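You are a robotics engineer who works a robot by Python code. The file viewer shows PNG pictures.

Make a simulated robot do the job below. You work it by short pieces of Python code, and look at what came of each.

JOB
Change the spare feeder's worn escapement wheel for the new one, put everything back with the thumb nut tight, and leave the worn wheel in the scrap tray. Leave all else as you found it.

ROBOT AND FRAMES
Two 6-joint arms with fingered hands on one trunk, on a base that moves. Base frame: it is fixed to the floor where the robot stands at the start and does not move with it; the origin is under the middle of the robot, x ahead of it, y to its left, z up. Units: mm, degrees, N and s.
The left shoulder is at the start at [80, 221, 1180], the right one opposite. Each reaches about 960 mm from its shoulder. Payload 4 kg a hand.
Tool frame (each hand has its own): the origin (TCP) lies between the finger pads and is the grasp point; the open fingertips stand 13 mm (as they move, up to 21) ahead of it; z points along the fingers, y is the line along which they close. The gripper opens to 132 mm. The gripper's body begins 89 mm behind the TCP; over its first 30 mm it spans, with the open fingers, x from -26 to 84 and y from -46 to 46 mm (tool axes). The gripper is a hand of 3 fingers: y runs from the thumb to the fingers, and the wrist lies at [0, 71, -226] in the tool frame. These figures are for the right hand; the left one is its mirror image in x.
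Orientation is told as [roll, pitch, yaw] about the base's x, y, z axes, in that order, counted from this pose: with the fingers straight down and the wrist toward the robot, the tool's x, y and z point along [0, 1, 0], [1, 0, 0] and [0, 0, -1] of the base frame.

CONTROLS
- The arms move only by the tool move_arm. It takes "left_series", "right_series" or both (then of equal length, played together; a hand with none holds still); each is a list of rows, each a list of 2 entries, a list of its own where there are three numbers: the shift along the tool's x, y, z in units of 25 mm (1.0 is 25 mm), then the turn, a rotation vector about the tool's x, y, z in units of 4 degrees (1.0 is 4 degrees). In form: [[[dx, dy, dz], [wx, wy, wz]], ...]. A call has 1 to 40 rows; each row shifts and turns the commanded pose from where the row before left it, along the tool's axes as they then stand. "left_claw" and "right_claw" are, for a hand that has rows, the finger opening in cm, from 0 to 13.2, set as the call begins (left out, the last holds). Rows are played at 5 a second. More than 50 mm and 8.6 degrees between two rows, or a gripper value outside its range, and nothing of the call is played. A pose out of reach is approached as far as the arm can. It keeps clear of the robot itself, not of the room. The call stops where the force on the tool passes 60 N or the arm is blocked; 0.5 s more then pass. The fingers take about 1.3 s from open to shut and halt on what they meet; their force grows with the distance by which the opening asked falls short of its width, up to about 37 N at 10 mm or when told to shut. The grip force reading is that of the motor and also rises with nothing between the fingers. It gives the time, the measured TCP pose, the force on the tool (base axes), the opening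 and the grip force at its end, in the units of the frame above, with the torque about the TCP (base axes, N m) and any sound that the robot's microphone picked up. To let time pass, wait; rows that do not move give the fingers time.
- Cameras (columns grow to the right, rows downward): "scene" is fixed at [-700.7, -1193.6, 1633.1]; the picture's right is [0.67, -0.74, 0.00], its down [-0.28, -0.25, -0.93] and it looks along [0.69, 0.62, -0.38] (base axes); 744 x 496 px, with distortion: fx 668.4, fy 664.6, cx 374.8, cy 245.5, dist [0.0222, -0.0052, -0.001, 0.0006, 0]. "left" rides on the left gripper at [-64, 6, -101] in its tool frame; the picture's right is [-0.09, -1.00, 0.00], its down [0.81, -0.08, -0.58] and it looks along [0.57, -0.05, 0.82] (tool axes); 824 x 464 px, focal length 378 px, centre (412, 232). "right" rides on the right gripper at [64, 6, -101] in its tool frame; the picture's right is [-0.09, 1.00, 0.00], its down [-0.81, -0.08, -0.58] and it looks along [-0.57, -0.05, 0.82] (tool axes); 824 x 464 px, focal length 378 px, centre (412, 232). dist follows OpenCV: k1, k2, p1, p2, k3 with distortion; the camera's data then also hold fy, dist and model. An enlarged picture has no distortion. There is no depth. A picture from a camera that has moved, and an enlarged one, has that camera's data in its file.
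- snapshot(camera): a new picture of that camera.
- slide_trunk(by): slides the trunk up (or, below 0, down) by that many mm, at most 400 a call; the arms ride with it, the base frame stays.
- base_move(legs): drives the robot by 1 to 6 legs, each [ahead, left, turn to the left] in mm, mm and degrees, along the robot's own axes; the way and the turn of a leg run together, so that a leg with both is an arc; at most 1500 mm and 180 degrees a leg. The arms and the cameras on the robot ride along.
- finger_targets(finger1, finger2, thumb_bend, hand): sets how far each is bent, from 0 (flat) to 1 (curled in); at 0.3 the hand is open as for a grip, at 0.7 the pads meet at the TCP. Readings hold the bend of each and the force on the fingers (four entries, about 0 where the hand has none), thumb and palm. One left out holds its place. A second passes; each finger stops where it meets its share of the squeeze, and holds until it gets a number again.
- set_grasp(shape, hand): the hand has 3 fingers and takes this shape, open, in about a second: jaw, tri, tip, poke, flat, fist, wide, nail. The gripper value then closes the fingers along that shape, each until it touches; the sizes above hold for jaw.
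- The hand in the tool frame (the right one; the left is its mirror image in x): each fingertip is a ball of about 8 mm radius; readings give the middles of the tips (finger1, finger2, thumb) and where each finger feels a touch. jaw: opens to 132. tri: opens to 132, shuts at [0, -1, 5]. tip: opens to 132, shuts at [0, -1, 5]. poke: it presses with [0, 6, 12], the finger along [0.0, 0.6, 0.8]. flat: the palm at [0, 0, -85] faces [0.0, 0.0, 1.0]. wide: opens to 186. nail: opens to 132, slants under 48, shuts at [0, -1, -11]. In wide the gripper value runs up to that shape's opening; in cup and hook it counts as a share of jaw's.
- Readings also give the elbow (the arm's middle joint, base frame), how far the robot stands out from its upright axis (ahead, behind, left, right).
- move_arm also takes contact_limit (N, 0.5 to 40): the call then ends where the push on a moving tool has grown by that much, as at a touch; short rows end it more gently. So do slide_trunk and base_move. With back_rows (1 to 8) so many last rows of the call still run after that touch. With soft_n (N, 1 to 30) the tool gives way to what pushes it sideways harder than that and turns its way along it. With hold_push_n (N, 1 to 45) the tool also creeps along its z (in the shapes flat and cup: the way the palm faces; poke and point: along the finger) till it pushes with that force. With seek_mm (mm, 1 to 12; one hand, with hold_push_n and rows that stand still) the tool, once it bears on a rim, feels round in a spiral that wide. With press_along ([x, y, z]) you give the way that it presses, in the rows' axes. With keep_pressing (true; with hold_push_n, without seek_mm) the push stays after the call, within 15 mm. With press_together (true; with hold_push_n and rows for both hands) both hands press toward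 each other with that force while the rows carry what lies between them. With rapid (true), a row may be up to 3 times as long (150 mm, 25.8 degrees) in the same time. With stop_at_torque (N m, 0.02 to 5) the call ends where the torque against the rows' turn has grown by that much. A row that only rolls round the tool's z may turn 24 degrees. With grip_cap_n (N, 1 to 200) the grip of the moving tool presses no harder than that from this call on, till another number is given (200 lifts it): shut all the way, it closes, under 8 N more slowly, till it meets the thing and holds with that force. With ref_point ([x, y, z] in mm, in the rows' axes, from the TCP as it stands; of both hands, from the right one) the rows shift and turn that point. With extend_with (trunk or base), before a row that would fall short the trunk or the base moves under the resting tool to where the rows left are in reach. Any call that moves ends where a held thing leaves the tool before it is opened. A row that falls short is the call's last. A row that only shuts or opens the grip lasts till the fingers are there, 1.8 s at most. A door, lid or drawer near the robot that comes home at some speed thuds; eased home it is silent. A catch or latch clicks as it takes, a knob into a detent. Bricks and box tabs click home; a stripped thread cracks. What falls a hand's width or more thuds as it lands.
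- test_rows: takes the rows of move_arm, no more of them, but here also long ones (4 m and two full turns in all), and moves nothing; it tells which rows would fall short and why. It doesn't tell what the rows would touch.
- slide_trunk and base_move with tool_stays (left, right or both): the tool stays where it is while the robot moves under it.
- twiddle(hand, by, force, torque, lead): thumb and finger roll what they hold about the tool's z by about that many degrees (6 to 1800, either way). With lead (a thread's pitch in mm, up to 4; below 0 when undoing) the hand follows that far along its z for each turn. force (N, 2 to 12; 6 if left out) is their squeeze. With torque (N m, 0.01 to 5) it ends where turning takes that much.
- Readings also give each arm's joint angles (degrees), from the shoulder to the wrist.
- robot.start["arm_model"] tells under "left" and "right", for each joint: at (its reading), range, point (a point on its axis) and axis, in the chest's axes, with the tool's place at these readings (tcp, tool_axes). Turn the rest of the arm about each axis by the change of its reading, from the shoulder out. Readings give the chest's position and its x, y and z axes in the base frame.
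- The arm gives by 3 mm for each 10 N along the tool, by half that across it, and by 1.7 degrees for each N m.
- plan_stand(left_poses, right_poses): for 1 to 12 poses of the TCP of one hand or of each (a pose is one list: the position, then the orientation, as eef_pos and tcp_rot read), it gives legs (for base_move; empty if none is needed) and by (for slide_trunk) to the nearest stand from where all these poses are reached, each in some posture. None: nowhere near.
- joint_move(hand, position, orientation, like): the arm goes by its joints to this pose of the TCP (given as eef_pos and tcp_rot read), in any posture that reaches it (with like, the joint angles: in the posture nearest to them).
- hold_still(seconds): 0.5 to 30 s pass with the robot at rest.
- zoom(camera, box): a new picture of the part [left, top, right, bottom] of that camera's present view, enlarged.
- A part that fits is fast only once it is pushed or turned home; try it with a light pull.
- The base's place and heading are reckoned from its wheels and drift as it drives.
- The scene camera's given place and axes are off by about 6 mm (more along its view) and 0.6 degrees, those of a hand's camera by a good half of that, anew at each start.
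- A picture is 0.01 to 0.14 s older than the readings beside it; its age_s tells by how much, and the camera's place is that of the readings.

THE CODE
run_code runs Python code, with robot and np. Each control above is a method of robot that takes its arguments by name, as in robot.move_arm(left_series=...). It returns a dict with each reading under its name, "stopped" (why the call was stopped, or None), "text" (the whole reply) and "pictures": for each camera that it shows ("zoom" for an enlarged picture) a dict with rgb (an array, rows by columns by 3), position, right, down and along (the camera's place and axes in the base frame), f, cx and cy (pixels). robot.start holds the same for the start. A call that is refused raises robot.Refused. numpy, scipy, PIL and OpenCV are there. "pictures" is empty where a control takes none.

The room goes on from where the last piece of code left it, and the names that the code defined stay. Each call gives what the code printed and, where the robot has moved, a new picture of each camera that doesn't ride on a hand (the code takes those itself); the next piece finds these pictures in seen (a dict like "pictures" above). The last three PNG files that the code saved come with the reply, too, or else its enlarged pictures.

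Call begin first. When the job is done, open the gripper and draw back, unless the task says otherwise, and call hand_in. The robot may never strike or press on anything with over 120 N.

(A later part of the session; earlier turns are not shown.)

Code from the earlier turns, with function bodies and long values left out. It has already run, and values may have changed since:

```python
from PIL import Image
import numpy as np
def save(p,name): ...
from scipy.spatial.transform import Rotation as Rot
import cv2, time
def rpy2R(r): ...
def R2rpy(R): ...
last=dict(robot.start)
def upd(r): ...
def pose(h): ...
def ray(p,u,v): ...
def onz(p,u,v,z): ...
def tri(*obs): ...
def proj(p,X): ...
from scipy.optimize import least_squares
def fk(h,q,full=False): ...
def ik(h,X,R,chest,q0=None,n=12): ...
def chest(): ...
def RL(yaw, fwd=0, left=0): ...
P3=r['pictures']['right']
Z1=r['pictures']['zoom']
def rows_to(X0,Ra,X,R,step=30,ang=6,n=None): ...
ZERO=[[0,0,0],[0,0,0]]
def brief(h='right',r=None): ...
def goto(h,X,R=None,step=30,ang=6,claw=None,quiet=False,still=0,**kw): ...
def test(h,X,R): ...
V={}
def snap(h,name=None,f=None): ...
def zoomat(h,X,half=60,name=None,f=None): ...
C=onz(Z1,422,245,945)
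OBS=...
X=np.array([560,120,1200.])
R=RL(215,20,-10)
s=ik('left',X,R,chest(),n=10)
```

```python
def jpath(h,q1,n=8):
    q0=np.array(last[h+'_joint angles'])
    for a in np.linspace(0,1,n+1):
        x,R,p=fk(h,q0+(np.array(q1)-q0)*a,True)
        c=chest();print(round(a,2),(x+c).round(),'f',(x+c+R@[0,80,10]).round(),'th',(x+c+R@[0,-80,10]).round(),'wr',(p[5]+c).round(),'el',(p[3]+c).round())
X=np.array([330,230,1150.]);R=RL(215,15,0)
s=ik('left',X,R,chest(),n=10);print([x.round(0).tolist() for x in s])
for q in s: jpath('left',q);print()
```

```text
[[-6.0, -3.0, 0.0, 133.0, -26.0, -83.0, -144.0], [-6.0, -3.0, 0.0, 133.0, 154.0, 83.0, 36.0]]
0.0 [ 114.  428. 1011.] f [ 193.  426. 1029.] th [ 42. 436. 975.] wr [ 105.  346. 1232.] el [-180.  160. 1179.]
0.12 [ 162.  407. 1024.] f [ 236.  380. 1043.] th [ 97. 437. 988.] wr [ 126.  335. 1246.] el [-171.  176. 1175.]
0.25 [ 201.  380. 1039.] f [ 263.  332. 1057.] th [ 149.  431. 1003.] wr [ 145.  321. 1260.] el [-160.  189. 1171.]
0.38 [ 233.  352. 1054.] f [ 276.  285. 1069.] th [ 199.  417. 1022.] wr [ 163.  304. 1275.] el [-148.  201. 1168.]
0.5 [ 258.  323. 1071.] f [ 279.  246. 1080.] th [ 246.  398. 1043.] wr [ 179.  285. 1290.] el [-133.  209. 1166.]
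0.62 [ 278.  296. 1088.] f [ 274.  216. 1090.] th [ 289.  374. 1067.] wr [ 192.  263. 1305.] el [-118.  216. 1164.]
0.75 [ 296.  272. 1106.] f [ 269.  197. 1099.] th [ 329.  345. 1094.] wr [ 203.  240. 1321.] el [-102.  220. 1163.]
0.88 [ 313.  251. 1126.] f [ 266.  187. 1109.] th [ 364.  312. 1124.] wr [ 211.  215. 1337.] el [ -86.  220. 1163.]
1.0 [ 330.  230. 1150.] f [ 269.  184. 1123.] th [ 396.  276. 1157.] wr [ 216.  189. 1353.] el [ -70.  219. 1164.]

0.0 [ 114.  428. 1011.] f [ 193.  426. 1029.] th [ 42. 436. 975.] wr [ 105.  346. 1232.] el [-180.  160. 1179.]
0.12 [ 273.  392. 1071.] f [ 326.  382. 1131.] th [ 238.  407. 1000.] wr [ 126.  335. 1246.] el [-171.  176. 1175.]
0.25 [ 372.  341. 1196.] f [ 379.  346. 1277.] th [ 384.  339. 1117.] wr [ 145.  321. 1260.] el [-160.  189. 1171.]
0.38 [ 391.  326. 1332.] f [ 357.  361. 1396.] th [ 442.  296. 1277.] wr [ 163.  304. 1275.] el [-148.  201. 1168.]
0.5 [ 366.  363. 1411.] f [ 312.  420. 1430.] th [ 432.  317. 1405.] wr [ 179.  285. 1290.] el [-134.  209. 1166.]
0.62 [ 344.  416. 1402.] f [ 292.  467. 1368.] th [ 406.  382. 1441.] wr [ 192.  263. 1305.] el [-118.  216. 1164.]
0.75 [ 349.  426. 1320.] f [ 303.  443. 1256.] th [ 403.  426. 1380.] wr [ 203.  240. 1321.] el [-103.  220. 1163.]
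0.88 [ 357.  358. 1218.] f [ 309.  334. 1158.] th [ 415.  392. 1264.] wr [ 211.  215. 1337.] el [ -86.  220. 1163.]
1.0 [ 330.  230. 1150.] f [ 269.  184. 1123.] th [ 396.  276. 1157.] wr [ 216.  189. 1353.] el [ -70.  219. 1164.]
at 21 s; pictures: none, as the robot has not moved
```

```python
r=upd(robot.joint_move(hand='left',position=X.tolist(),orientation=R2rpy(R).tolist(),like=s[0].tolist()));brief('left')
goto('left',[620,110,1170],RL(200,15,-5))
snap('left','l1','a.png')
```

```text
t 24.2 left pos [329.8, 229.7, 1149.6] rot [8.8, 12.3, -144.1] F [1.0, -0.2, 0.1] T [-0.02, 0.0, -0.02] open 131.7 grip 0.2 q [-5.7, -3.5, 0.0, 133.4, -26.2, -82.9, -144.0] stopped None
t 27.0 left pos [620.6, 109.8, 1170.1] rot [9.8, 11.9, -159.7] F [-0.2, -0.2, -0.7] T [-0.04, 0.01, -0.01] open 131.7 grip 0.2 q [-10.9, 38.8, 0.0, 75.0, -19.5, -64.4, -145.5] stopped None
    ["left joints allow a turn about the tool's z of: [20.0, -110.0]"]
at 27 s; pictures: scene, a.png
```

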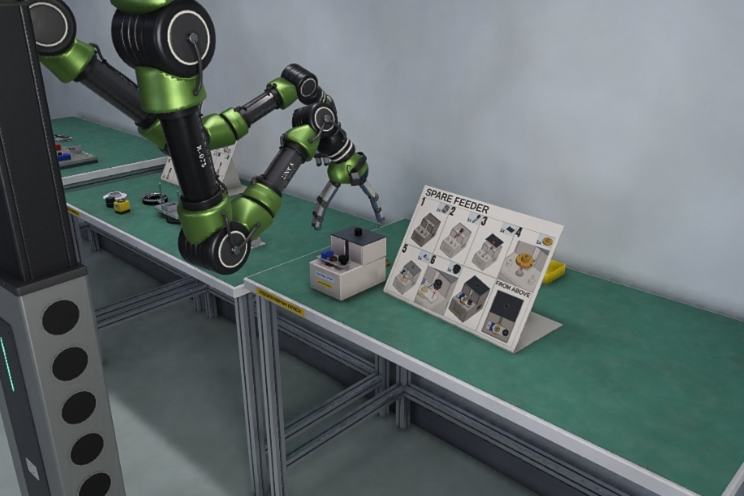

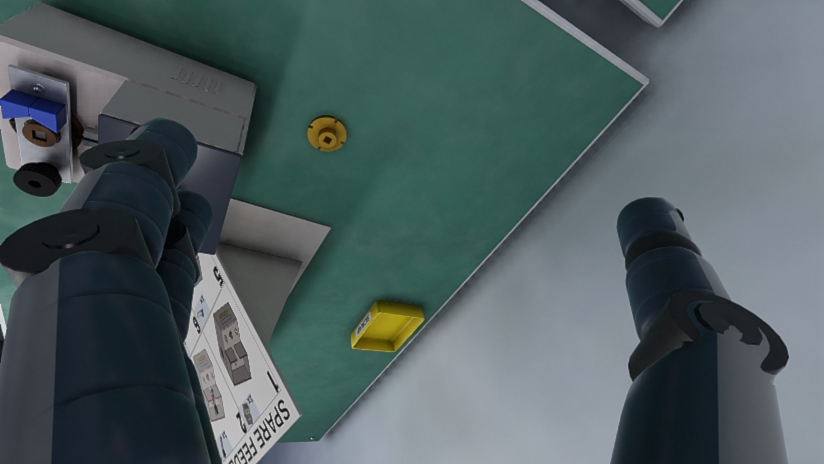

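```python
def zoombox(h,u,v,half,name=None,f=None):
    W,H=824,464;hw=half*W/H
    u=np.clip(u,hw,W-hw);v=np.clip(v,half,H-half)
    r=robot.zoom(camera=h,box=[int(u-hw),int(v-half),int(u+hw),int(v+half)]);z=r['pictures']['zoom'];z['tcp']=pose(h);z['hand']=h
    if name: V[name]=z
    if f: save(z,f)
    return z
zoombox('left',327,134,39,'l1w','a.png')
zoombox('left',388,326,45,'l1t','b.png')
goto('left',[700,-20,1150],RL(200,10,-5))
snap('left','l2','c.png')
```

```text
t 29.1 left pos [688.6, 0.6, 1154.6] rot [8.6, 8.5, -159.7] F [-0.3, 0.2, -0.7] T [0.01, 0.04, 0.0] open 131.7 grip 0.0 q [-18.4, 71.8, 0.0, 9.2, -35.1, -41.5, -120.2] stopped None
    ['left hand out of reach, approached as far as the arm can: row 6 (row 6: the arm is stretched; short by 25.0 mm and 1.0 degrees)', "left joints allow a turn about the tool's z of: [0.0, 0.0]"]
at 29 s; pictures: scene, a.png, b.png, c.png
```

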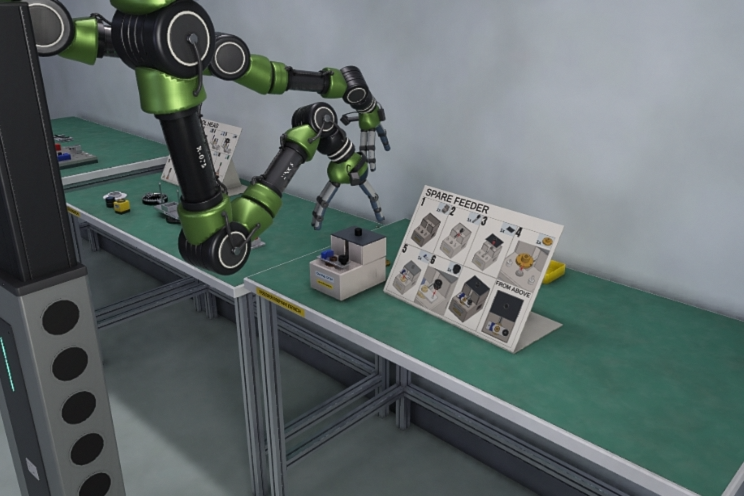

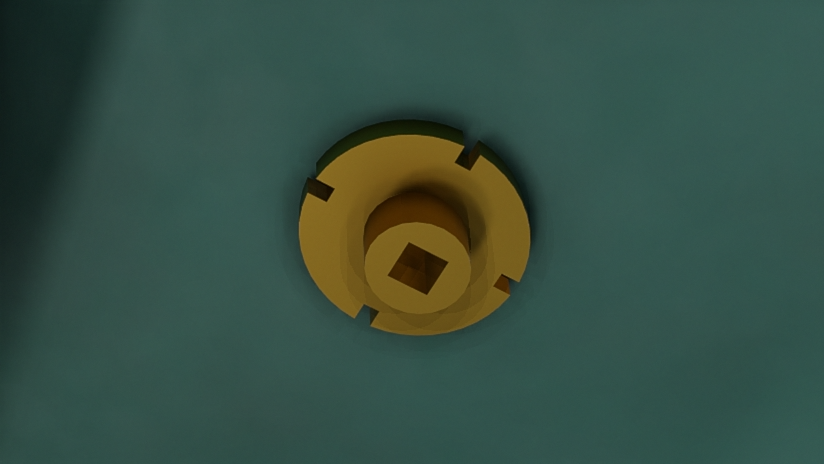

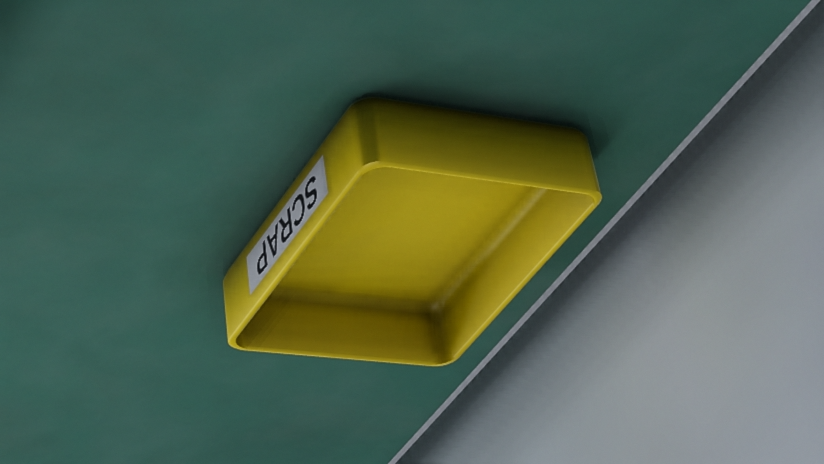

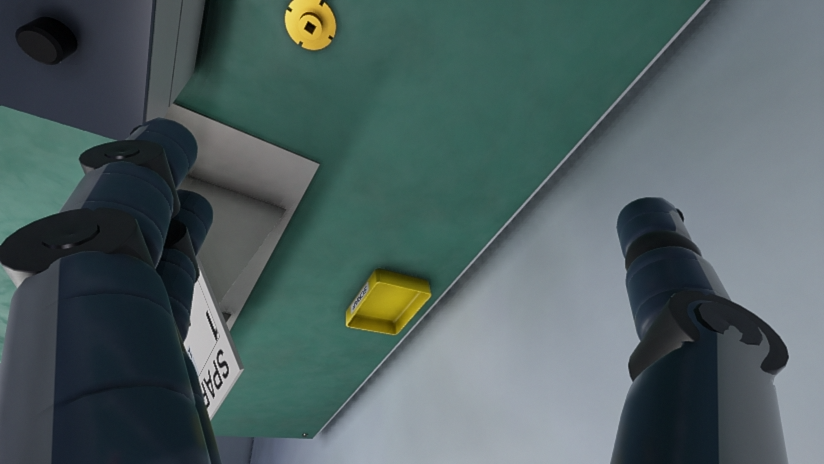

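```python
zoombox('left',310,30,39,'l2w','a.png')
zoombox('left',388,302,45,'l2t','b.png')
print('wheel',tri((V['l1w'],417,268),(V['l2'],310.5,27)))
print('card base back-left',tri((V['l1'],331,227),(V['l2'],320,164)))
print('card top-left',tri((V['l1'],301,416),(V['l2'],243,369)), tri((V['l1'],301,416),(V['l2'],243,369),(P3,120,238)))
print('card front-left',onz(P3,398,67,855))
print('tray',tri((V['l1t'],230,347),(V['l2'],346,325)),tri((V['l1t'],447,364),(V['l2'],396,334)),tri((V['l1t'],601,198),(V['l2'],431,294)),tri((V['l1t'],368,165),(V['l2'],378,280)))
goto('left',[560,130,1150],RL(215,10,0))
```

```text
wheel (array([651.28, -41.46, 874.9 ]), [1.31, 1.31])
card base back-left (array([ 700.12, -184.46,  859.38]), [1.34, 1.34])
card top-left (array([ 659.24, -179.35, 1118.9 ]), [2.05, 2.05]) (array([ 659.2 , -182.72, 1115.97]), [3.29, 1.51, 2.94])
card front-left [ 513.18 -164.61  855.  ]
tray (array([ 813.46, -428.75,  908.02]), [1.71, 1.71]) (array([ 905.11, -439.61,  904.91]), [1.67, 1.67]) (array([ 907.91, -316.09,  909.93]), [0.99, 0.99]) (array([ 818.03, -307.38,  910.71]), [2.1, 2.1])
t 31.4 left pos [557.7, 129.1, 1151.0] rot [5.9, 8.4, -144.7] F [-0.2, 0.8, 0.8] T [0.02, -0.03, -0.02] open 131.7 grip 0.0 q [-13.3, 32.9, 0.0, 83.2, -31.5, -78.0, -133.5] stopped None
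    ["left joints allow a turn about the tool's z of: [30.0, -70.0]"]
at 31 s; pictures: scene, a.png, b.png
```

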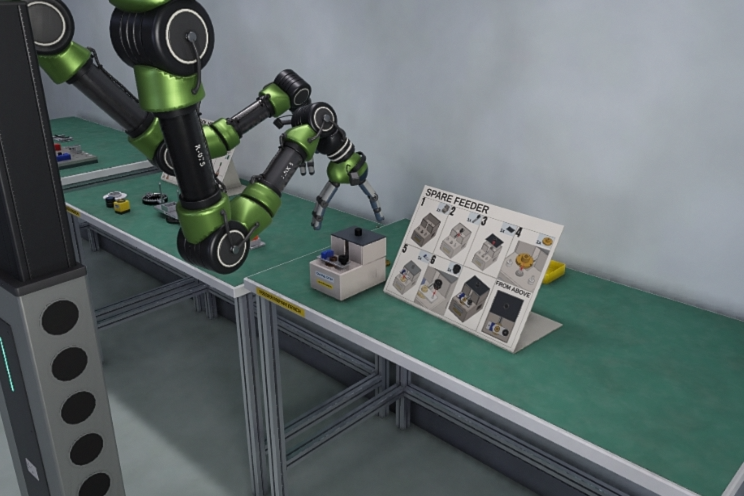

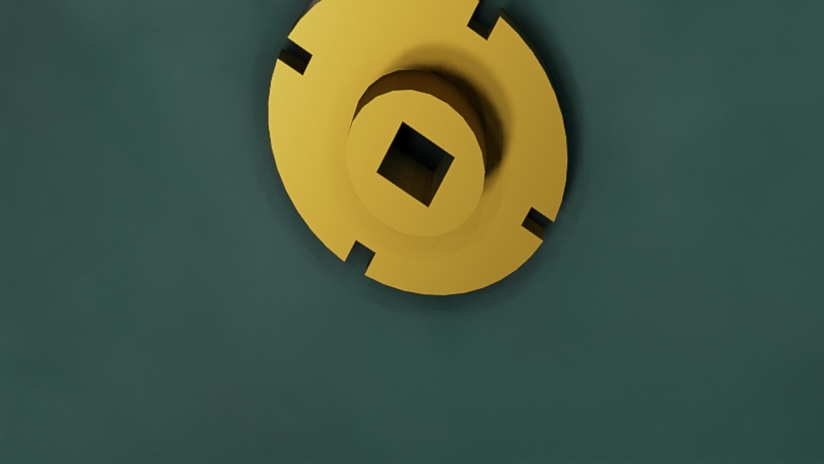

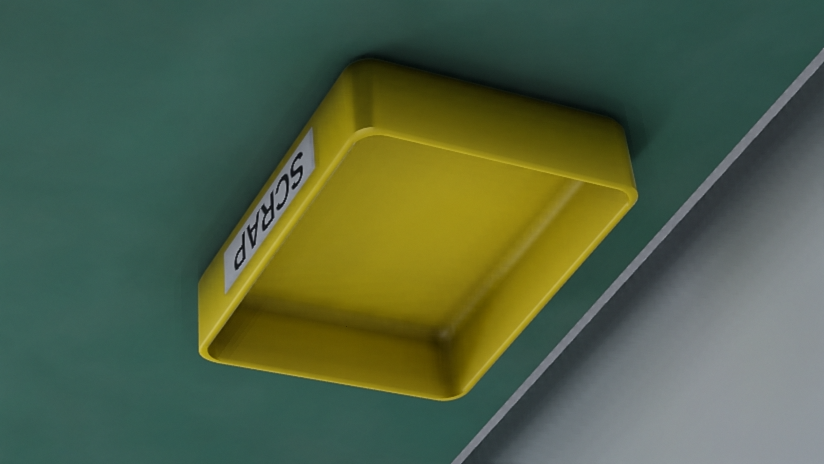

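```python
goto('left',[430,130,1150],RL(215,10,0),quiet=True)
goto('right',[270,-200,1100],RL(150,0,0),quiet=True)
r=upd(robot.base_move(legs=[[110,0,0]]));brief('right');brief('left');print(last['robot x, y, heading'],last['chest position'])
for sh in ('tip','nail','tri','jaw'):
    upd(robot.set_grasp(shape=sh,hand='right'))
    for c in (4.5,3.0,2.0):
        r=upd(robot.move_arm(right_series=[ZERO]*3,right_claw=c))
        print(sh,c,r['right_opening'],r['right_fingertips'],r['right_bend'])
    snap('right',f=sh+'.png')
ims=[np.array(Image.open(s+'.png')) for s in ('tip','nail','tri','jaw')]
Image.fromarray(np.vstack([np.hstack(ims[:2]),np.hstack(ims[2:])])).save('a.png')
import os
for s in ('tip','nail','tri','jaw'): os.remove(s+'.png')
```

```text
t 37.1 right pos [378.9, -200.0, 1100.0] rot [0.2, 0.1, 150.2] F [0.0, 0.2, -0.7] T [0.0, -0.02, -0.01] open 131.7 grip 0.0 q [-11.4, -6.1, 0.0, 130.5, -25.1, -91.8, -147.4] stopped None
t 37.1 left pos [539.6, 130.6, 1149.1] rot [5.5, 8.1, -144.7] F [0.3, -0.6, 0.1] T [0.01, -0.02, -0.01] open 131.7 grip 0.0 q [-16.9, 16.0, 0.0, 110.1, -33.0, -88.6, -136.5] stopped None
[-60.1, 1.6, -0.2] [-56.0, -2.5, 1541.8]
tip 4.5 42.6 [[11.8, 30.3, 4.8], [-12.6, 29.7, 5.1], [-0.3, -31.0, 3.6]] [0.57, 0.57, 0.57]
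tip 3.0 29.5 [[12.8, 23.3, 5.4], [-12.5, 22.7, 4.2], [0.0, -23.8, 4.2]] [0.61, 0.61, 0.61]
tip 2.0 20.1 [[11.6, 18.2, 5.1], [-12.3, 18.2, 5.7], [0.3, -18.3, 4.3]] [0.64, 0.64, 0.64]
nail 4.5 44.1 [[12.1, 30.1, -10.6], [-11.9, 29.5, -10.9], [0.0, -32.4, -11.0]] [0.6, 0.6, 0.48]
nail 3.0 29.7 [[11.4, 23.2, -11.0], [-11.3, 22.3, -11.1], [0.2, -23.2, -11.4]] [0.66, 0.66, 0.48]
nail 2.0 19.6 [[12.0, 17.3, -11.3], [-11.9, 17.6, -11.3], [0.0, -18.9, -11.9]] [0.7, 0.7, 0.48]
tri 4.5 45.2 [[12.3, 29.7, 4.4], [-11.7, 30.0, 5.1], [0.6, -32.7, 4.1]] [0.57, 0.57, 0.56]
tri 3.0 30.4 [[11.3, 22.4, 5.3], [-12.1, 22.7, 4.6], [-0.7, -23.6, 3.9]] [0.61, 0.61, 0.61]
tri 2.0 20.5 [[12.2, 17.7, 4.7], [-12.1, 18.0, 5.3], [-0.3, -19.5, 3.6]] [0.64, 0.64, 0.64]
jaw 4.5 44.1 [[11.8, 30.4, 4.5], [-12.0, 30.0, 5.8], [-0.6, -30.8, 4.0]] [0.56, 0.56, 0.57]
jaw 3.0 28.1 [[12.2, 23.0, 6.7], [-11.7, 23.0, 6.5], [0.4, -22.5, 4.3]] [0.61, 0.61, 0.61]
jaw 2.0 19.4 [[12.1, 17.8, 4.8], [-11.9, 18.0, 4.3], [0.6, -19.0, 4.0]] [0.64, 0.64, 0.64]
at 60 s; pictures: scene, a.png
```

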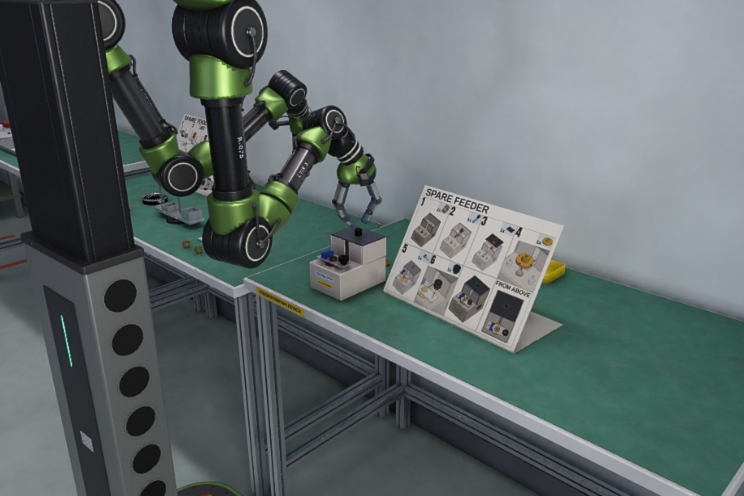

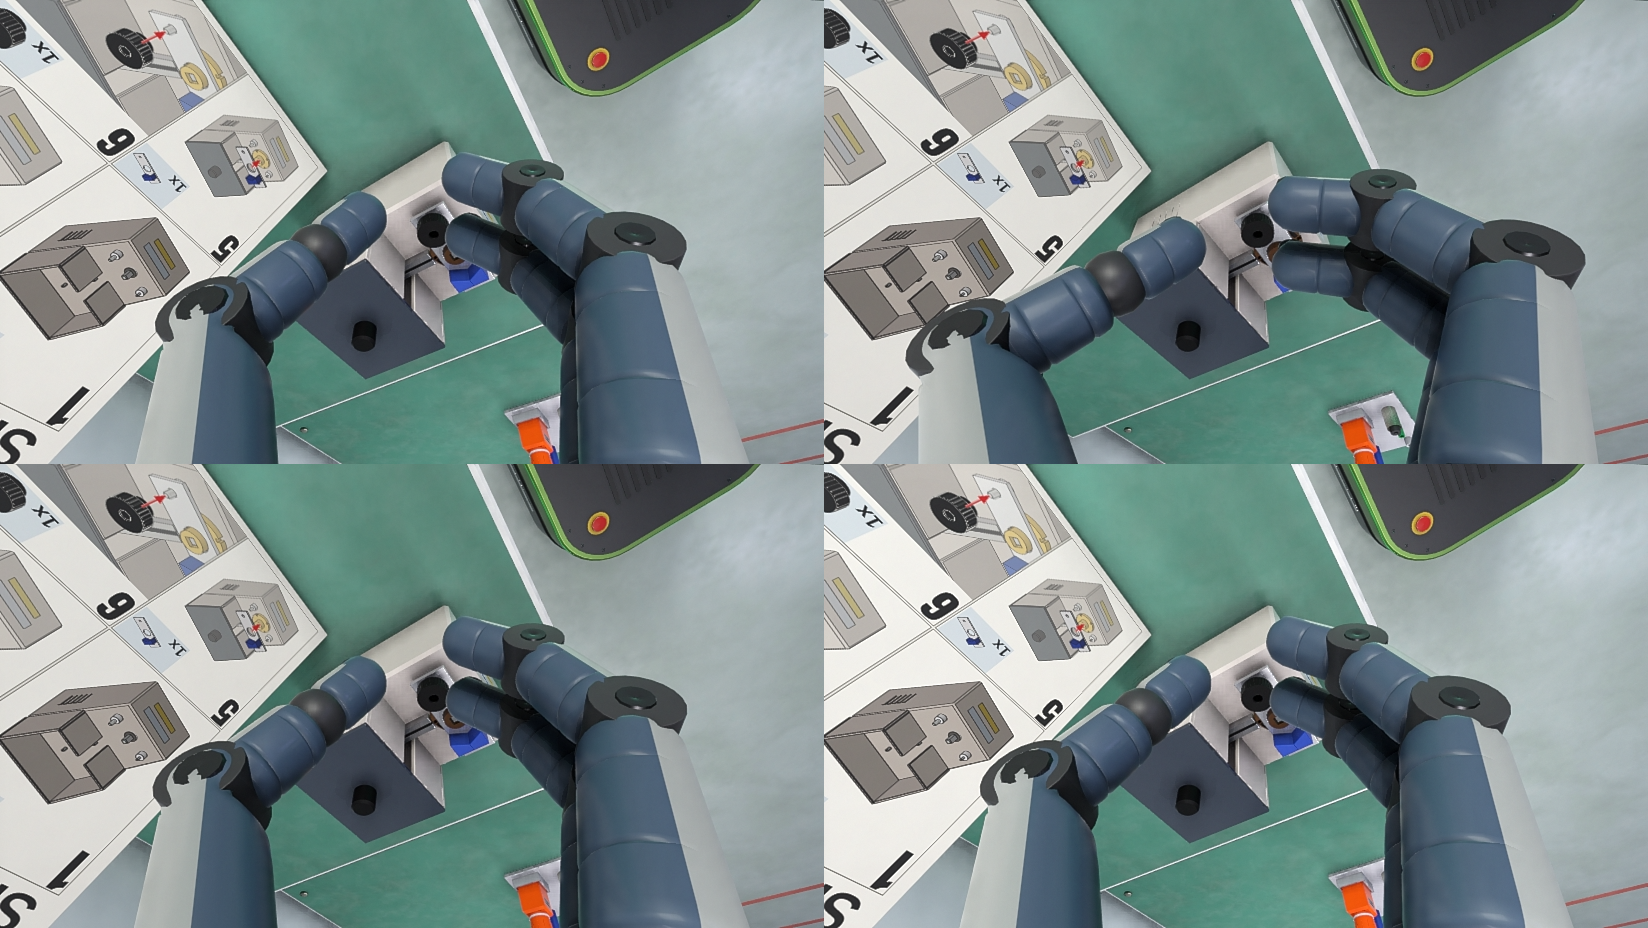

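```python
upd(robot.set_grasp(shape='tip',hand='right'))
upd(robot.move_arm(right_series=[ZERO]*3,right_claw=3.0))
p=snap('right','hand','a.png')
def ontool(p,u,v,xt=0):
    X,R=p['tcp'];o,d=ray(p,u,v);o=R.T@(o-X);d=R.T@d
    return o+d*(xt-o[0])/d[0]
# grid overlay in tool plane x=0
im=p['rgb'].copy();im=cv2.resize(im,None,fx=2,fy=2,interpolation=cv2.INTER_CUBIC)
X,R=p['tcp']
for y in range(-70,1,10):
    for z in range(-70,21,10):
        u,v=proj(p,X+R@[0,y,z])*2
        cv2.circle(im,(int(u),int(v)),2,(255,0,0),-1)
        if y in(-70,0): cv2.putText(im,str(z),(int(u)+4,int(v)),0,.4,(255,255,0),1)
        if z==20: cv2.putText(im,str(y),(int(u)-10,int(v)-8),0,.4,(255,0,255),1)
Image.fromarray(im[200:,100:1300]).save('a.png')
print(last['right_fingertips'])
```

```text
[[11.5, 22.9, 5.5], [-12.2, 23.5, 5.6], [0.3, -23.0, 3.9]]
at 63 s; pictures: scene, a.png
```

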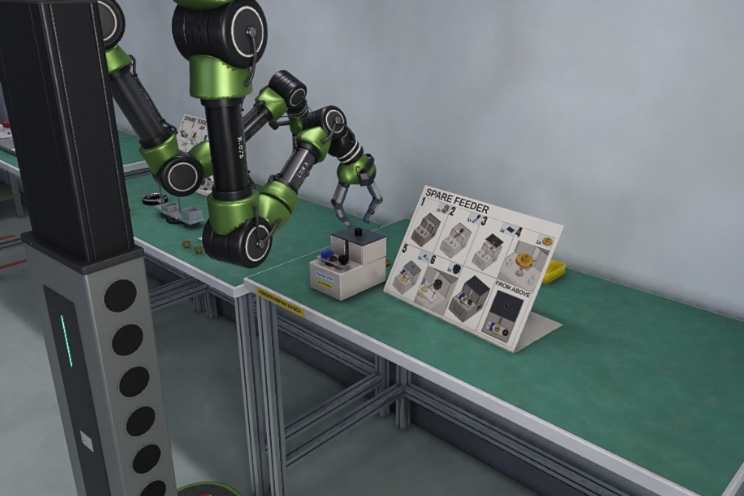

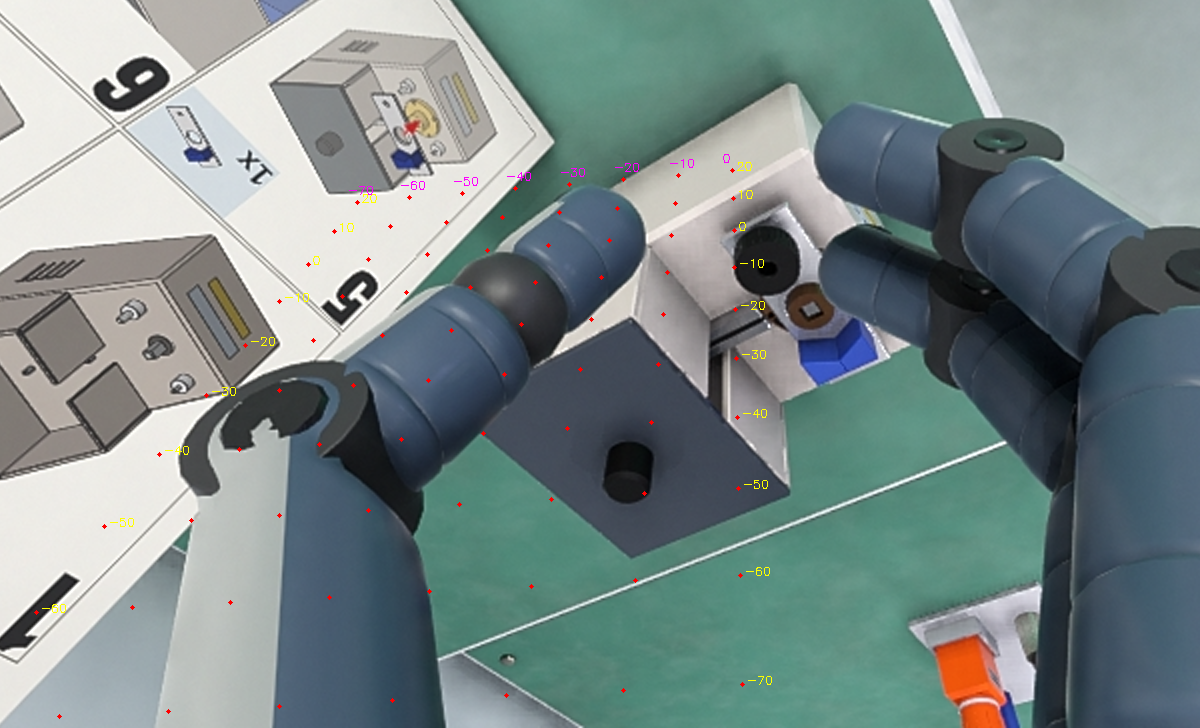

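```python
def camR(p):
    M=np.array([p['right'],p['down'],p['along']]).T
    U,_,Vt=np.linalg.svd(M);return U@Vt
for n,p in V.items():
    X,R=p['tcp'];print(n,p['hand'],R.T@(p['position']-X),Rot.from_matrix(R.T@camR(p)).as_euler('xyz',degrees=True),p['f'],p['cx'],p['cy'])
for i in range(3):
    r=upd(robot.hold_still(seconds=0.5));p=snap('right');print(r['right_eef_pos'],r['right_tcp_rot'],p['position'],r['right_fingertips'])
```

```text
z1 right [  64.73    6.88 -102.67] [-35.03   0.03  95.36] 1251.0 103.8 570.1
p3 right [  64.73    6.88 -102.67] [-35.03   0.03  95.36] 377.5 412.0 232.0
p4 right [  65.5     4.79 -100.83] [-35.06  -0.03  95.24] 377.5 412.0 232.0
z4 right [  65.5     4.79 -100.83] [-35.06  -0.03  95.24] 1251.0 498.2 566.7
p5 right [  64.62    5.11 -101.15] [-35.1   -0.06  95.32] 377.5 412.0 232.0
z5 right [  64.62    5.11 -101.15] [-35.1   -0.06  95.32] 1094.6 441.0 611.9
l1 left [ -64.72    6.04 -100.41] [-35.06   0.04 -95.44] 377.5 412.0 232.0
l1w left [ -64.72    6.04 -100.41] [-35.06   0.04 -95.44] 2237.6 918.8 812.9
l1t left [ -64.72    6.04 -100.41] [-35.06   0.04 -95.44] 1946.0 538.3 -252.6
l2 left [-64.75   5.84 -99.03] [-35.06   0.04 -95.29] 377.5 412.0 232.0
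l2w left [-64.75   5.84 -99.03] [-35.06   0.04 -95.29] 2237.6 1019.6 1375.3
l2t left [-64.75   5.84 -99.03] [-35.06   0.04 -95.29] 1946.0 538.3 -128.9
hand right [  64.71    4.61 -101.16] [-35.19  -0.06  95.38] 377.5 412.0 232.0
[379.9, -199.4, 1099.9] [0.3, 0.0, 150.2] [ 344.  -252.8 1201.4] [[11.5, 22.9, 5.5], [-12.2, 23.5, 5.6], [0.3, -23.0, 3.9]]
[379.9, -199.4, 1099.9] [0.3, 0.0, 150.2] [ 344.  -252.8 1201.4] [[11.5, 22.9, 5.5], [-12.2, 23.5, 5.6], [0.3, -23.0, 3.9]]
[379.9, -199.4, 1099.9] [0.3, 0.0, 150.2] [ 344.  -252.8 1201.4] [[11.5, 22.9, 5.5], [-12.2, 23.5, 5.6], [0.3, -23.0, 3.9]]
at 64 s; pictures: scene
```

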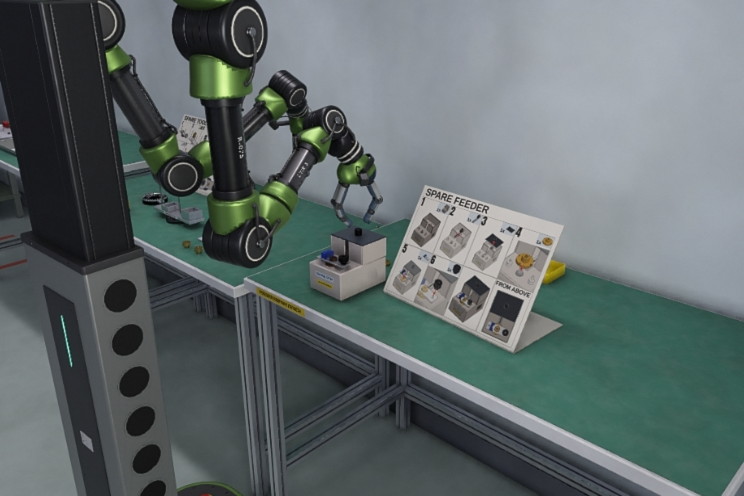

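```python
upd(robot.set_grasp(shape='jaw',hand='right'))
C=np.array([429.5,-68,955.])
goto('right',[410,-100,1060],RL(178,0,0),claw=13.2,still=2)
snap('right','a0');zoomat('right',C,90,'a1','a.png')
goto('right',[430,-80,1050],RL(115,5,0),still=2)
snap('right','b0');zoomat('right',C,95,'b1','b.png')
goto('right',[380,-120,1030],RL(150,15,15),still=2)
snap('right','c0');zoomat('right',C,90,'c1','c.png')
```

```text
t 66.9 right pos [410.3, -101.8, 1059.8] rot [0.2, 0.2, 177.9] F [-0.8, 0.5, 0.5] T [0.01, 0.01, -0.01] open 131.7 grip 0.0 q [-21.7, -3.2, 0.0, 120.2, -15.4, -79.6, -158.8] stopped None
    ["right joints allow a turn about the tool's z of: [70.0, -10.0]"]
t 69.7 right pos [429.8, -80.0, 1051.5] rot [-4.3, 2.0, 114.8] F [0.1, -0.7, -0.3] T [-0.02, 0.0, -0.01] open 131.7 grip 0.0 q [-30.3, 7.0, 0.0, 106.2, -44.6, -107.0, -99.4] stopped None
    ["right joints allow a turn about the tool's z of: [10.0, -70.0]"]
t 71.8 right pos [380.8, -119.6, 1029.1] rot [-20.6, 5.5, 151.3] F [-0.3, -0.1, 0.5] T [0.0, 0.02, -0.01] open 131.7 grip 0.1 q [-18.1, -19.2, 0.0, 125.3, -22.2, -61.5, -123.9] stopped None
    ["right joints allow a turn about the tool's z of: [70.0, -30.0]"]
at 72 s; pictures: scene, a.png, b.png, c.png
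```

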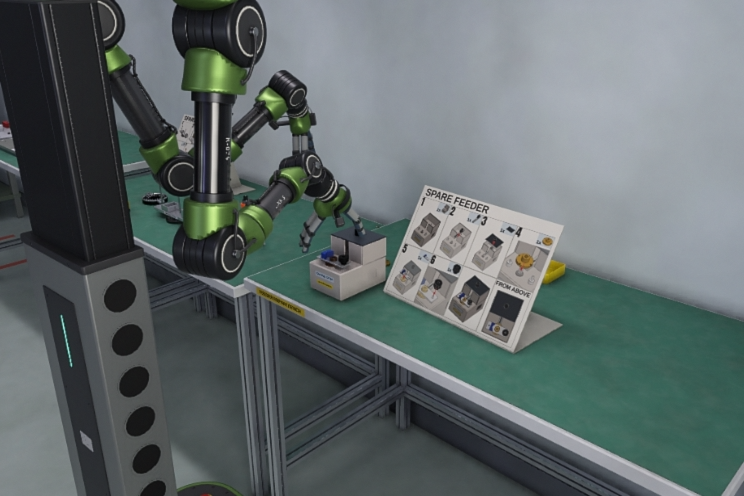

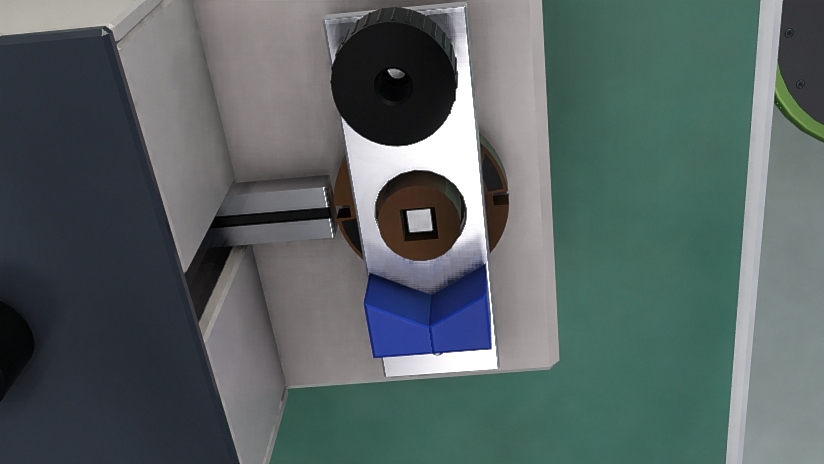

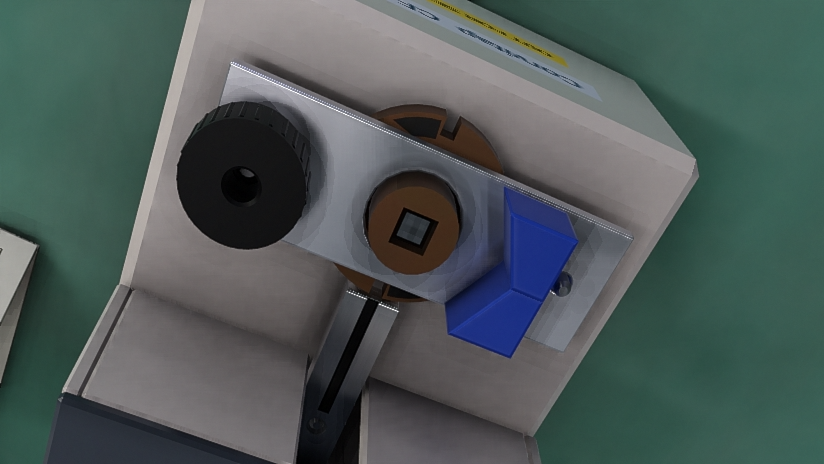

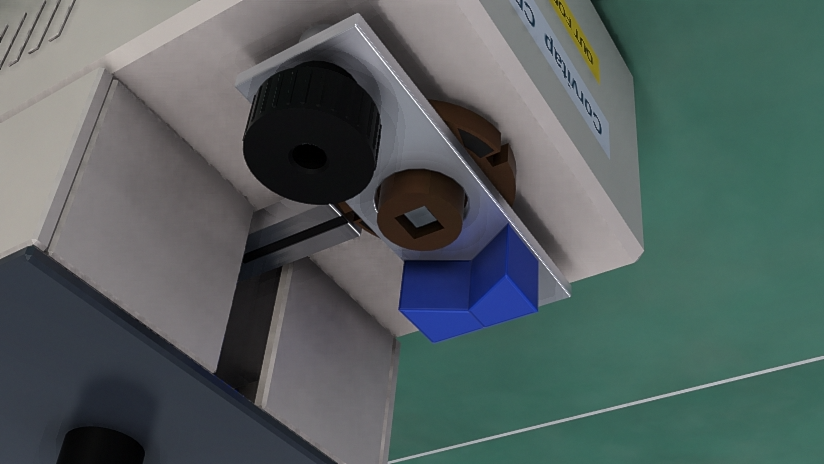

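```python
O2={
'shaft':{'a1':(419,220),'b1':(413,228),'c1':(420,217)},
'nut':{'a1':(393.5,85.5),'b1':(241,186),'c1':(308,157)},
'pFL':{'a1':(498,369),'b1':(632,238),'c1':(568,296)},
'pBL':{'a1':(385,376),'b1':(562,351)},
'pFR':{'a1':(466,8),'b1':(231,65),'c1':(356,26)},
'pBR':{'a1':(325,20),'c1':(236,86)},
'bBL':{'a1':(374,357),'b1':(510,357),'c1':(435,342)},
'bFL':{'a1':(491,348),'b1':(577,241),'c1':(537,309)},
'bBR':{'a1':(364,303),'b1':(447,334),'c1':(399,309)},
'bFR':{'a1':(488,298),'b1':(511,215),'c1':(505,274)},
'bV':{'a1':(430,324),'b1':(511,289),'c1':(469,309)},
'hub':{'a1':(419.3,223.5),'b1':(414,231),'c1':(419.3,222)},
'hBR':{'a1':(401,209),'b1':(389,239),'c1':(395,217)},
'hFR':{'a1':(435,207),'b1':(406,208),'c1':(425,205)},
'hFL':{'a1':(437,238),'b1':(439,222),'c1':(444,227)},
'hBL':{'a1':(404,240),'b1':(422,255),'c1':(413,239)},
'deckBL':{'a1':(287,387),'b1':(524,433),'c1':(395,337)},
}
for k,o in O2.items(): print(k,*tri(*[(V[n],*uv) for n,uv in o.items()]))
CAL={'right':np.zeros(6),'left':np.zeros(6)}
def corr(p,c=None):
    if c is None: c=CAL[p['hand']]
    Rc=camR(p);q=dict(p);q['position']=p['position']+Rc@c[:3]
    Rn=Rc@Rot.from_rotvec(np.radians(c[3:6])).as_matrix()
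    q['right'],q['down'],q['along']=Rn.T;return q
names=list(O2)
PT0={k:tri(*[(V[n],*uv) for n,uv in o.items()])[0] for k,o in O2.items()}
def resid(v):
    c=v[:6];off=v[6:9];pts=dict(zip(names,v[9:].reshape(-1,3)));res=[]
    cams={n:corr(V[n],c) for n in ('a1','b1','c1','z1','z4','z5')}
    for k,o in O2.items():
        for n,uv in o.items(): res+=list(proj(cams[n],pts[k])-uv)
    for k,o in OBS.items():
        if k in pts:
            for n,uv in o.items(): res+=list(proj(cams[n],pts[k]+off)-uv)
    return np.r_[res,c[:3]/2.,c[3:]/.25]
s=least_squares(resid,np.r_[np.zeros(9),np.concatenate([PT0[k] for k in names])],loss='soft_l1',f_scale=1.5)
print(s.x[:9],np.sqrt(np.mean(s.fun**2)),np.abs(s.fun).max())
print('sd',np.sqrt(np.diag(np.linalg.inv(s.jac.T@s.jac)))[:12])
PT=dict(zip(names,s.x[9:].reshape(-1,3)))
for k in names: print(k,PT[k])
for n in ('a1','b1','c1'):
    p=V[n];X,R=p['tcp'];print(n,R.T@(p['position']-X))
```

```text
shaft [428.68 -68.25 950.51] [1.24, 1.43, 0.68]
nut [ 427.45 -105.35  965.11] [1.14, 1.33, 0.42]
pFL [415.3  -21.45 946.86] [1.15, 1.55, 0.49]
pBL [445.28 -23.75 948.4 ] [1.28, 1.28]
pFR [ 411.76 -113.93  945.96] [1.26, 1.64, 0.57]
pBR [ 440.71 -116.07  947.15] [0.32, 0.32]
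bBL [444.06 -38.8  962.13] [1.14, 1.65, 0.95]
bFL [415.45 -37.46 961.51] [1.22, 1.7, 0.73]
bBR [443.68 -54.28 962.27] [1.19, 1.66, 0.8]
bFR [414.79 -52.59 962.35] [1.26, 1.84, 0.63]
bV [429.27 -45.9  961.88] [1.57, 1.91, 0.84]
hub [428.68 -68.1  951.99] [1.26, 1.46, 0.54]
hBR [432.21 -72.53 952.34] [1.16, 1.31, 0.5]
hFR [424.61 -71.59 951.59] [1.41, 1.65, 0.48]
hFL [425.06 -63.69 951.68] [1.22, 1.49, 0.68]
hBL [432.88 -64.57 952.56] [1.25, 1.42, 0.52]
deckBL [475.8  -16.12 935.88] [0.74, 1.48, 0.76]
[-1.8  -1.5   0.77  0.12 -0.11 -0.02  1.43  0.58  0.47] 1.2375423695952896 3.924379618236344
sd [0.65 0.79 0.73 0.16 0.14 0.12 0.15 0.16 0.31 0.25 0.26 0.6 ]
shaft [429.97 -70.2  948.59]
nut [ 428.52 -107.39  963.61]
pFL [416.72 -23.05 944.59]
pBL [447.35 -23.87 943.48]
pFR [ 412.66 -116.04  944.77]
pBR [ 442.99 -117.38  944.6 ]
bBL [445.78 -40.51 959.84]
bFL [416.84 -39.26 959.47]
bBR [445.23 -56.   960.09]
bFR [415.72 -54.65 960.71]
bV [430.59 -47.78 960.18]
hub [429.86 -70.19 950.29]
hBR [433.35 -74.5  950.65]
hFR [425.81 -73.47 949.89]
hFL [426.29 -65.64 949.96]
hBL [434.1  -66.47 950.78]
deckBL [477.28 -17.96 933.65]
a1 [  65.3     5.07 -101.79]
b1 [  63.67    7.13 -100.97]
c1 [  63.78    6.69 -102.04]
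at 72 s; pictures: none, as the robot has not moved
```

```python
CAL['right']=s.x[:6].copy()
MOUNT={'right':[],'left':[]}
def addmount(p):
    X,R=p['tcp'];m=np.r_[R.T@(p['position']-X),Rot.from_matrix(R.T@camR(p)).as_euler('xyz',degrees=True)]
    if not any(np.abs(m-o).max()<1e-6 for o in MOUNT[p['hand']]): MOUNT[p['hand']].append(m)
for p in V.values(): addmount(p)
def toolof(p):
    m=np.mean(MOUNT[p['hand']],0);Rm=Rot.from_euler('xyz',m[3:],degrees=True).as_matrix()
    R=camR(p)@Rm.T;return p['position']-R@m[:3],R
def fine(h):
    p=snap(h);addmount(p);return toolof(p)
def go(h,X,R=None,step=30,ang=6,claw=None,still=0,quiet=False,**kw):
    X0,Ra=fine(h)
    if R is None: R=Ra
    rows=rows_to(X0,Ra,np.array(X,float),R,step,ang)+[ZERO]*still
    a={h+'_series':rows}
    if claw is not None: a[h+'_claw']=claw
    r=upd(robot.move_arm(**a,**kw))
    Xn,Rn=fine(h)
    if not quiet or r['stopped']:
        brief(h,r);print('    fine',Xn,R2rpy(Rn))
    return r
def circ(im,p,X,r,col=(255,0,0),R=np.eye(3)):
    a=np.linspace(0,2*np.pi,60);P=np.array(X)+r*(np.outer(np.cos(a),R[:,0])+np.outer(np.sin(a),R[:,1]))
    cv2.polylines(im,[(proj(p,P)*16).astype(np.int32)],True,col,1,cv2.LINE_AA,4)
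def ball(im,p,X,r,col=(255,255,0)):
    d=X-p['position'];d/=np.linalg.norm(d);a=np.cross(d,[1,0,0.3]);a/=np.linalg.norm(a)
    circ(im,p,X,r,col,np.array([a,np.cross(d,a),d]).T)
def tips(im,p,h):
    X,R=toolof(p)
    for t in last[h+'_fingertips']: ball(im,corr(p),X+R@np.array(t),8)
upd(robot.set_grasp(shape='tip',hand='right'))
N=PT['nut'].copy()
go('right',[400,-110,1050],RL(125),quiet=True)
go('right',[N[0],N[1],1010],RL(125),claw=3.2,still=6)
go('right',[N[0],N[1],990],RL(125),still=1)
z=zoombox('right',412,190,90,'n1');im=z['rgb'].copy();tips(im,z,'right');circ(im,corr(z),N,13);circ(im,corr(z),PT['hub'],10)
Image.fromarray(im).save('a.png');print(np.mean(MOUNT['right'],0),len(MOUNT['right']))
```

```text
t 77.1 right pos [428.2, -108.3, 1010.2] rot [0.5, 0.2, 125.0] F [-0.3, -1.0, -0.6] T [0.0, -0.02, 0.0] open 28.6 grip 0.1 q [-25.6, 4.3, 0.0, 103.1, -40.0, -97.4, -108.7] stopped None
    ["right joints allow a turn about the tool's z of: [30.0, -60.0]"]
    fine [ 429.07 -107.84 1010.48] [  0.35   0.1  125.01]
t 78.0 right pos [429.9, -108.3, 989.4] rot [0.0, 0.2, 125.0] F [0.1, -0.8, -0.7] T [-0.01, 0.0, -0.01] open 30.4 grip 0.1 q [-25.5, 3.6, 0.0, 100.5, -39.6, -94.5, -106.3] stopped None
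    ["right joints allow a turn about the tool's z of: [30.0, -60.0]"]
    fine [ 429.34 -108.89  989.5 ] [ -0.03   0.1  125.07]
[  64.45    6.   -101.75  -35.12    0.04   95.33] 11
at 78 s; pictures: scene, a.png
```

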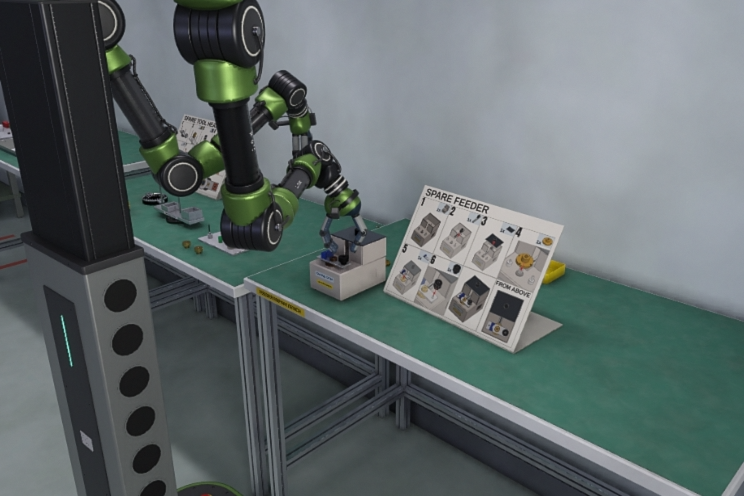

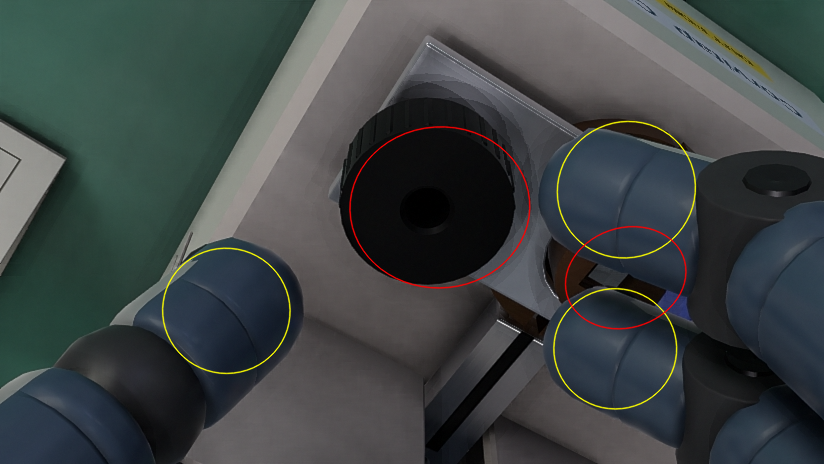

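```python
n_=onz(corr(V['n1']),427,209,963.6);print(n_)
R=RL(125)
Xg=n_-R@[0,1,0]
go('right',[Xg[0],Xg[1],974],R,step=10,claw=3.6,still=2,contact_limit=5)
z=zoombox('right',412,210,90,'n2');im=z['rgb'].copy();tips(im,z,'right');circ(im,corr(z),n_,12.5)
Image.fromarray(im).save('a.png')
def sz(f='b.png',box=[305,230,375,277]):
    r=robot.zoom(camera='scene',box=box);save(r['pictures']['zoom'],f);return r['pictures']['zoom']
sz();
```

```text
[ 429.1  -109.12  963.6 ]
t 79.4 right pos [427.7, -110.0, 973.7] rot [0.0, 0.2, 125.0] F [-0.3, -0.5, 0.2] T [-0.03, 0.06, 0.02] open 35.4 grip 0.0 q [-25.4, 3.2, 0.0, 98.2, -39.4, -92.4, -104.7] stopped None
    ["right joints allow a turn about the tool's z of: [30.0, -60.0]"]
    fine [ 428.57 -109.96  972.87] [  0.06   0.13 125.03]
at 79 s; pictures: scene, a.png, b.png
```

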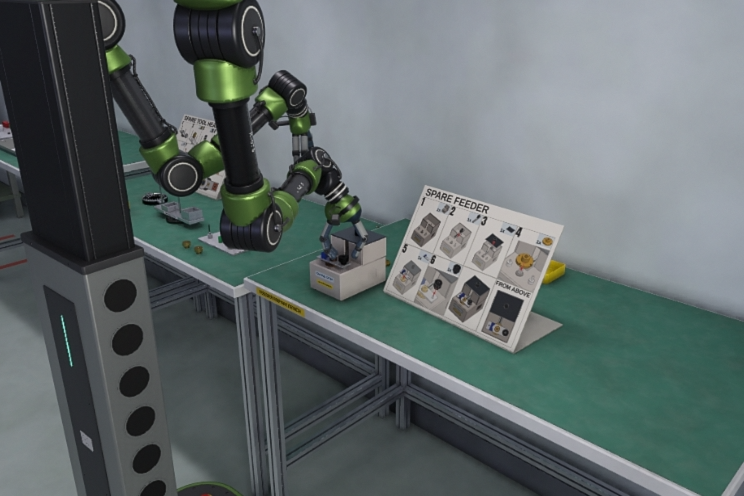

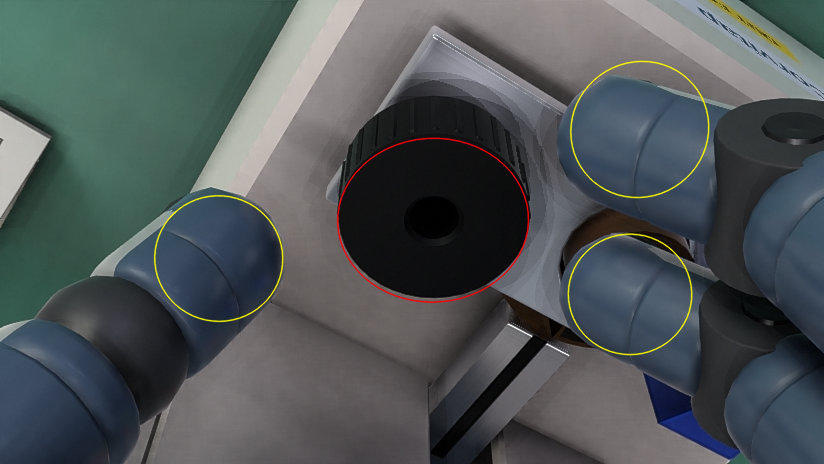

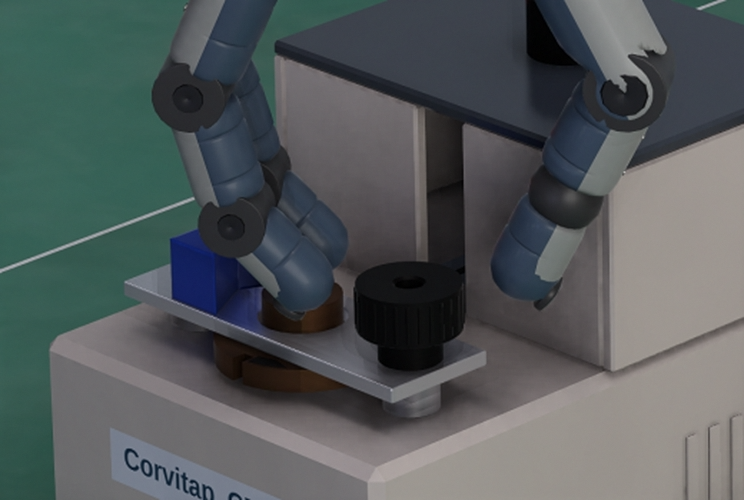

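```python
go('right',[Xg[0],Xg[1],965],R,step=4,claw=3.2,still=2,contact_limit=4)
sz('a.png')
r=upd(robot.move_arm(right_series=[ZERO]*5,right_claw=0,grip_cap_n=6));print(r['text'])
z=zoombox('right',412,210,90,'n3');im=z['rgb'].copy();tips(im,z,'right');circ(im,corr(z),n_,12.5)
Image.fromarray(im).save('b.png');sz('c.png');
```

```text
t 80.3 right pos [430.0, -109.4, 966.9] rot [-0.1, 0.2, 125.0] F [-0.1, -0.4, 0.2] T [-0.04, -0.02, -0.01] open 31.3 grip 0.0 q [-25.3, 3.4, 0.0, 96.8, -39.4, -91.3, -104.0] stopped None
    ["right joints allow a turn about the tool's z of: [40.0, -60.0]"]
    fine [ 429.95 -109.09  965.62] [  0.02   0.17 125.04]
t: 82.8
left_eef_pos: [539.7, 131.5, 1148.8]
left_tcp_rot: [5.5, 8.0, -144.7]
left_ft_force: [-0.6, 0.6, 0.8]
left_mean force: [0.07, -0.07, -0.14]
left_torque: [-0.02, -0.01, 0.02]
left_opening: 131.7
left_finger_force: 0.0
left_shape: jaw
left_bend: [0.3, 0.3, 0.3]
left_finger forces: [0.1, 0.0, 0.1, 0.0, 0.0, 0.0]
left_fingertips: [[-11.6, 74.2, 4.4], [11.7, 73.5, 5.0], [0.1, -74.8, 3.0]]
left_joint angles: [-16.9, 15.9, 0.0, 110.2, -33.0, -88.7, -136.6]
left_elbow: [157.2, 177.4, 1187.4]
right_eef_pos: [429.5, -109.2, 966.7]
right_tcp_rot: [0.0, 0.1, 125.0]
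right_ft_force: [0.2, 0.0, -0.3]
right_mean force: [-0.29, 0.45, -0.04]
right_torque: [0.01, 0.0, 0.03]
right_opening: 18.4
right_finger_force: 5.9
right_shape: tip
right_bend: [0.64, 0.65, 0.65]
right_finger forces: [2.9, 2.5, 0.0, 0.0, 5.0, 0.1]
right_fingertips: [[12.4, 18.0, 4.6], [-11.8, 16.8, 4.9], [-0.5, -17.5, 3.7]]
right_touch: [[8.4, 13.1, 5.0], [-6.9, 11.9, 5.4], [-0.1, -10.0, 4.0]]
right_joint angles: [-25.4, 3.3, 0.0, 96.8, -39.4, -91.4, -104.0]
right_elbow: [74.0, -197.6, 1170.6]
right joints allow a turn about the tool's z of: [40.0, -60.0]
trunk travel left (down, up): [-794.0, 46.0]
robot x, y, heading: [-59.9, 1.6, -0.2]
stands out: [674.0, 290.0, 310.0, 316.0]
chest position: [-53.1, -2.3, 1541.9]
chest axes: [[1.0, -0.0039, -0.0024], [0.0039, 1.0, -0.0001], [0.0024, 0.0, 1.0]]
at 83 s; pictures: scene, a.png, b.png, c.png
```

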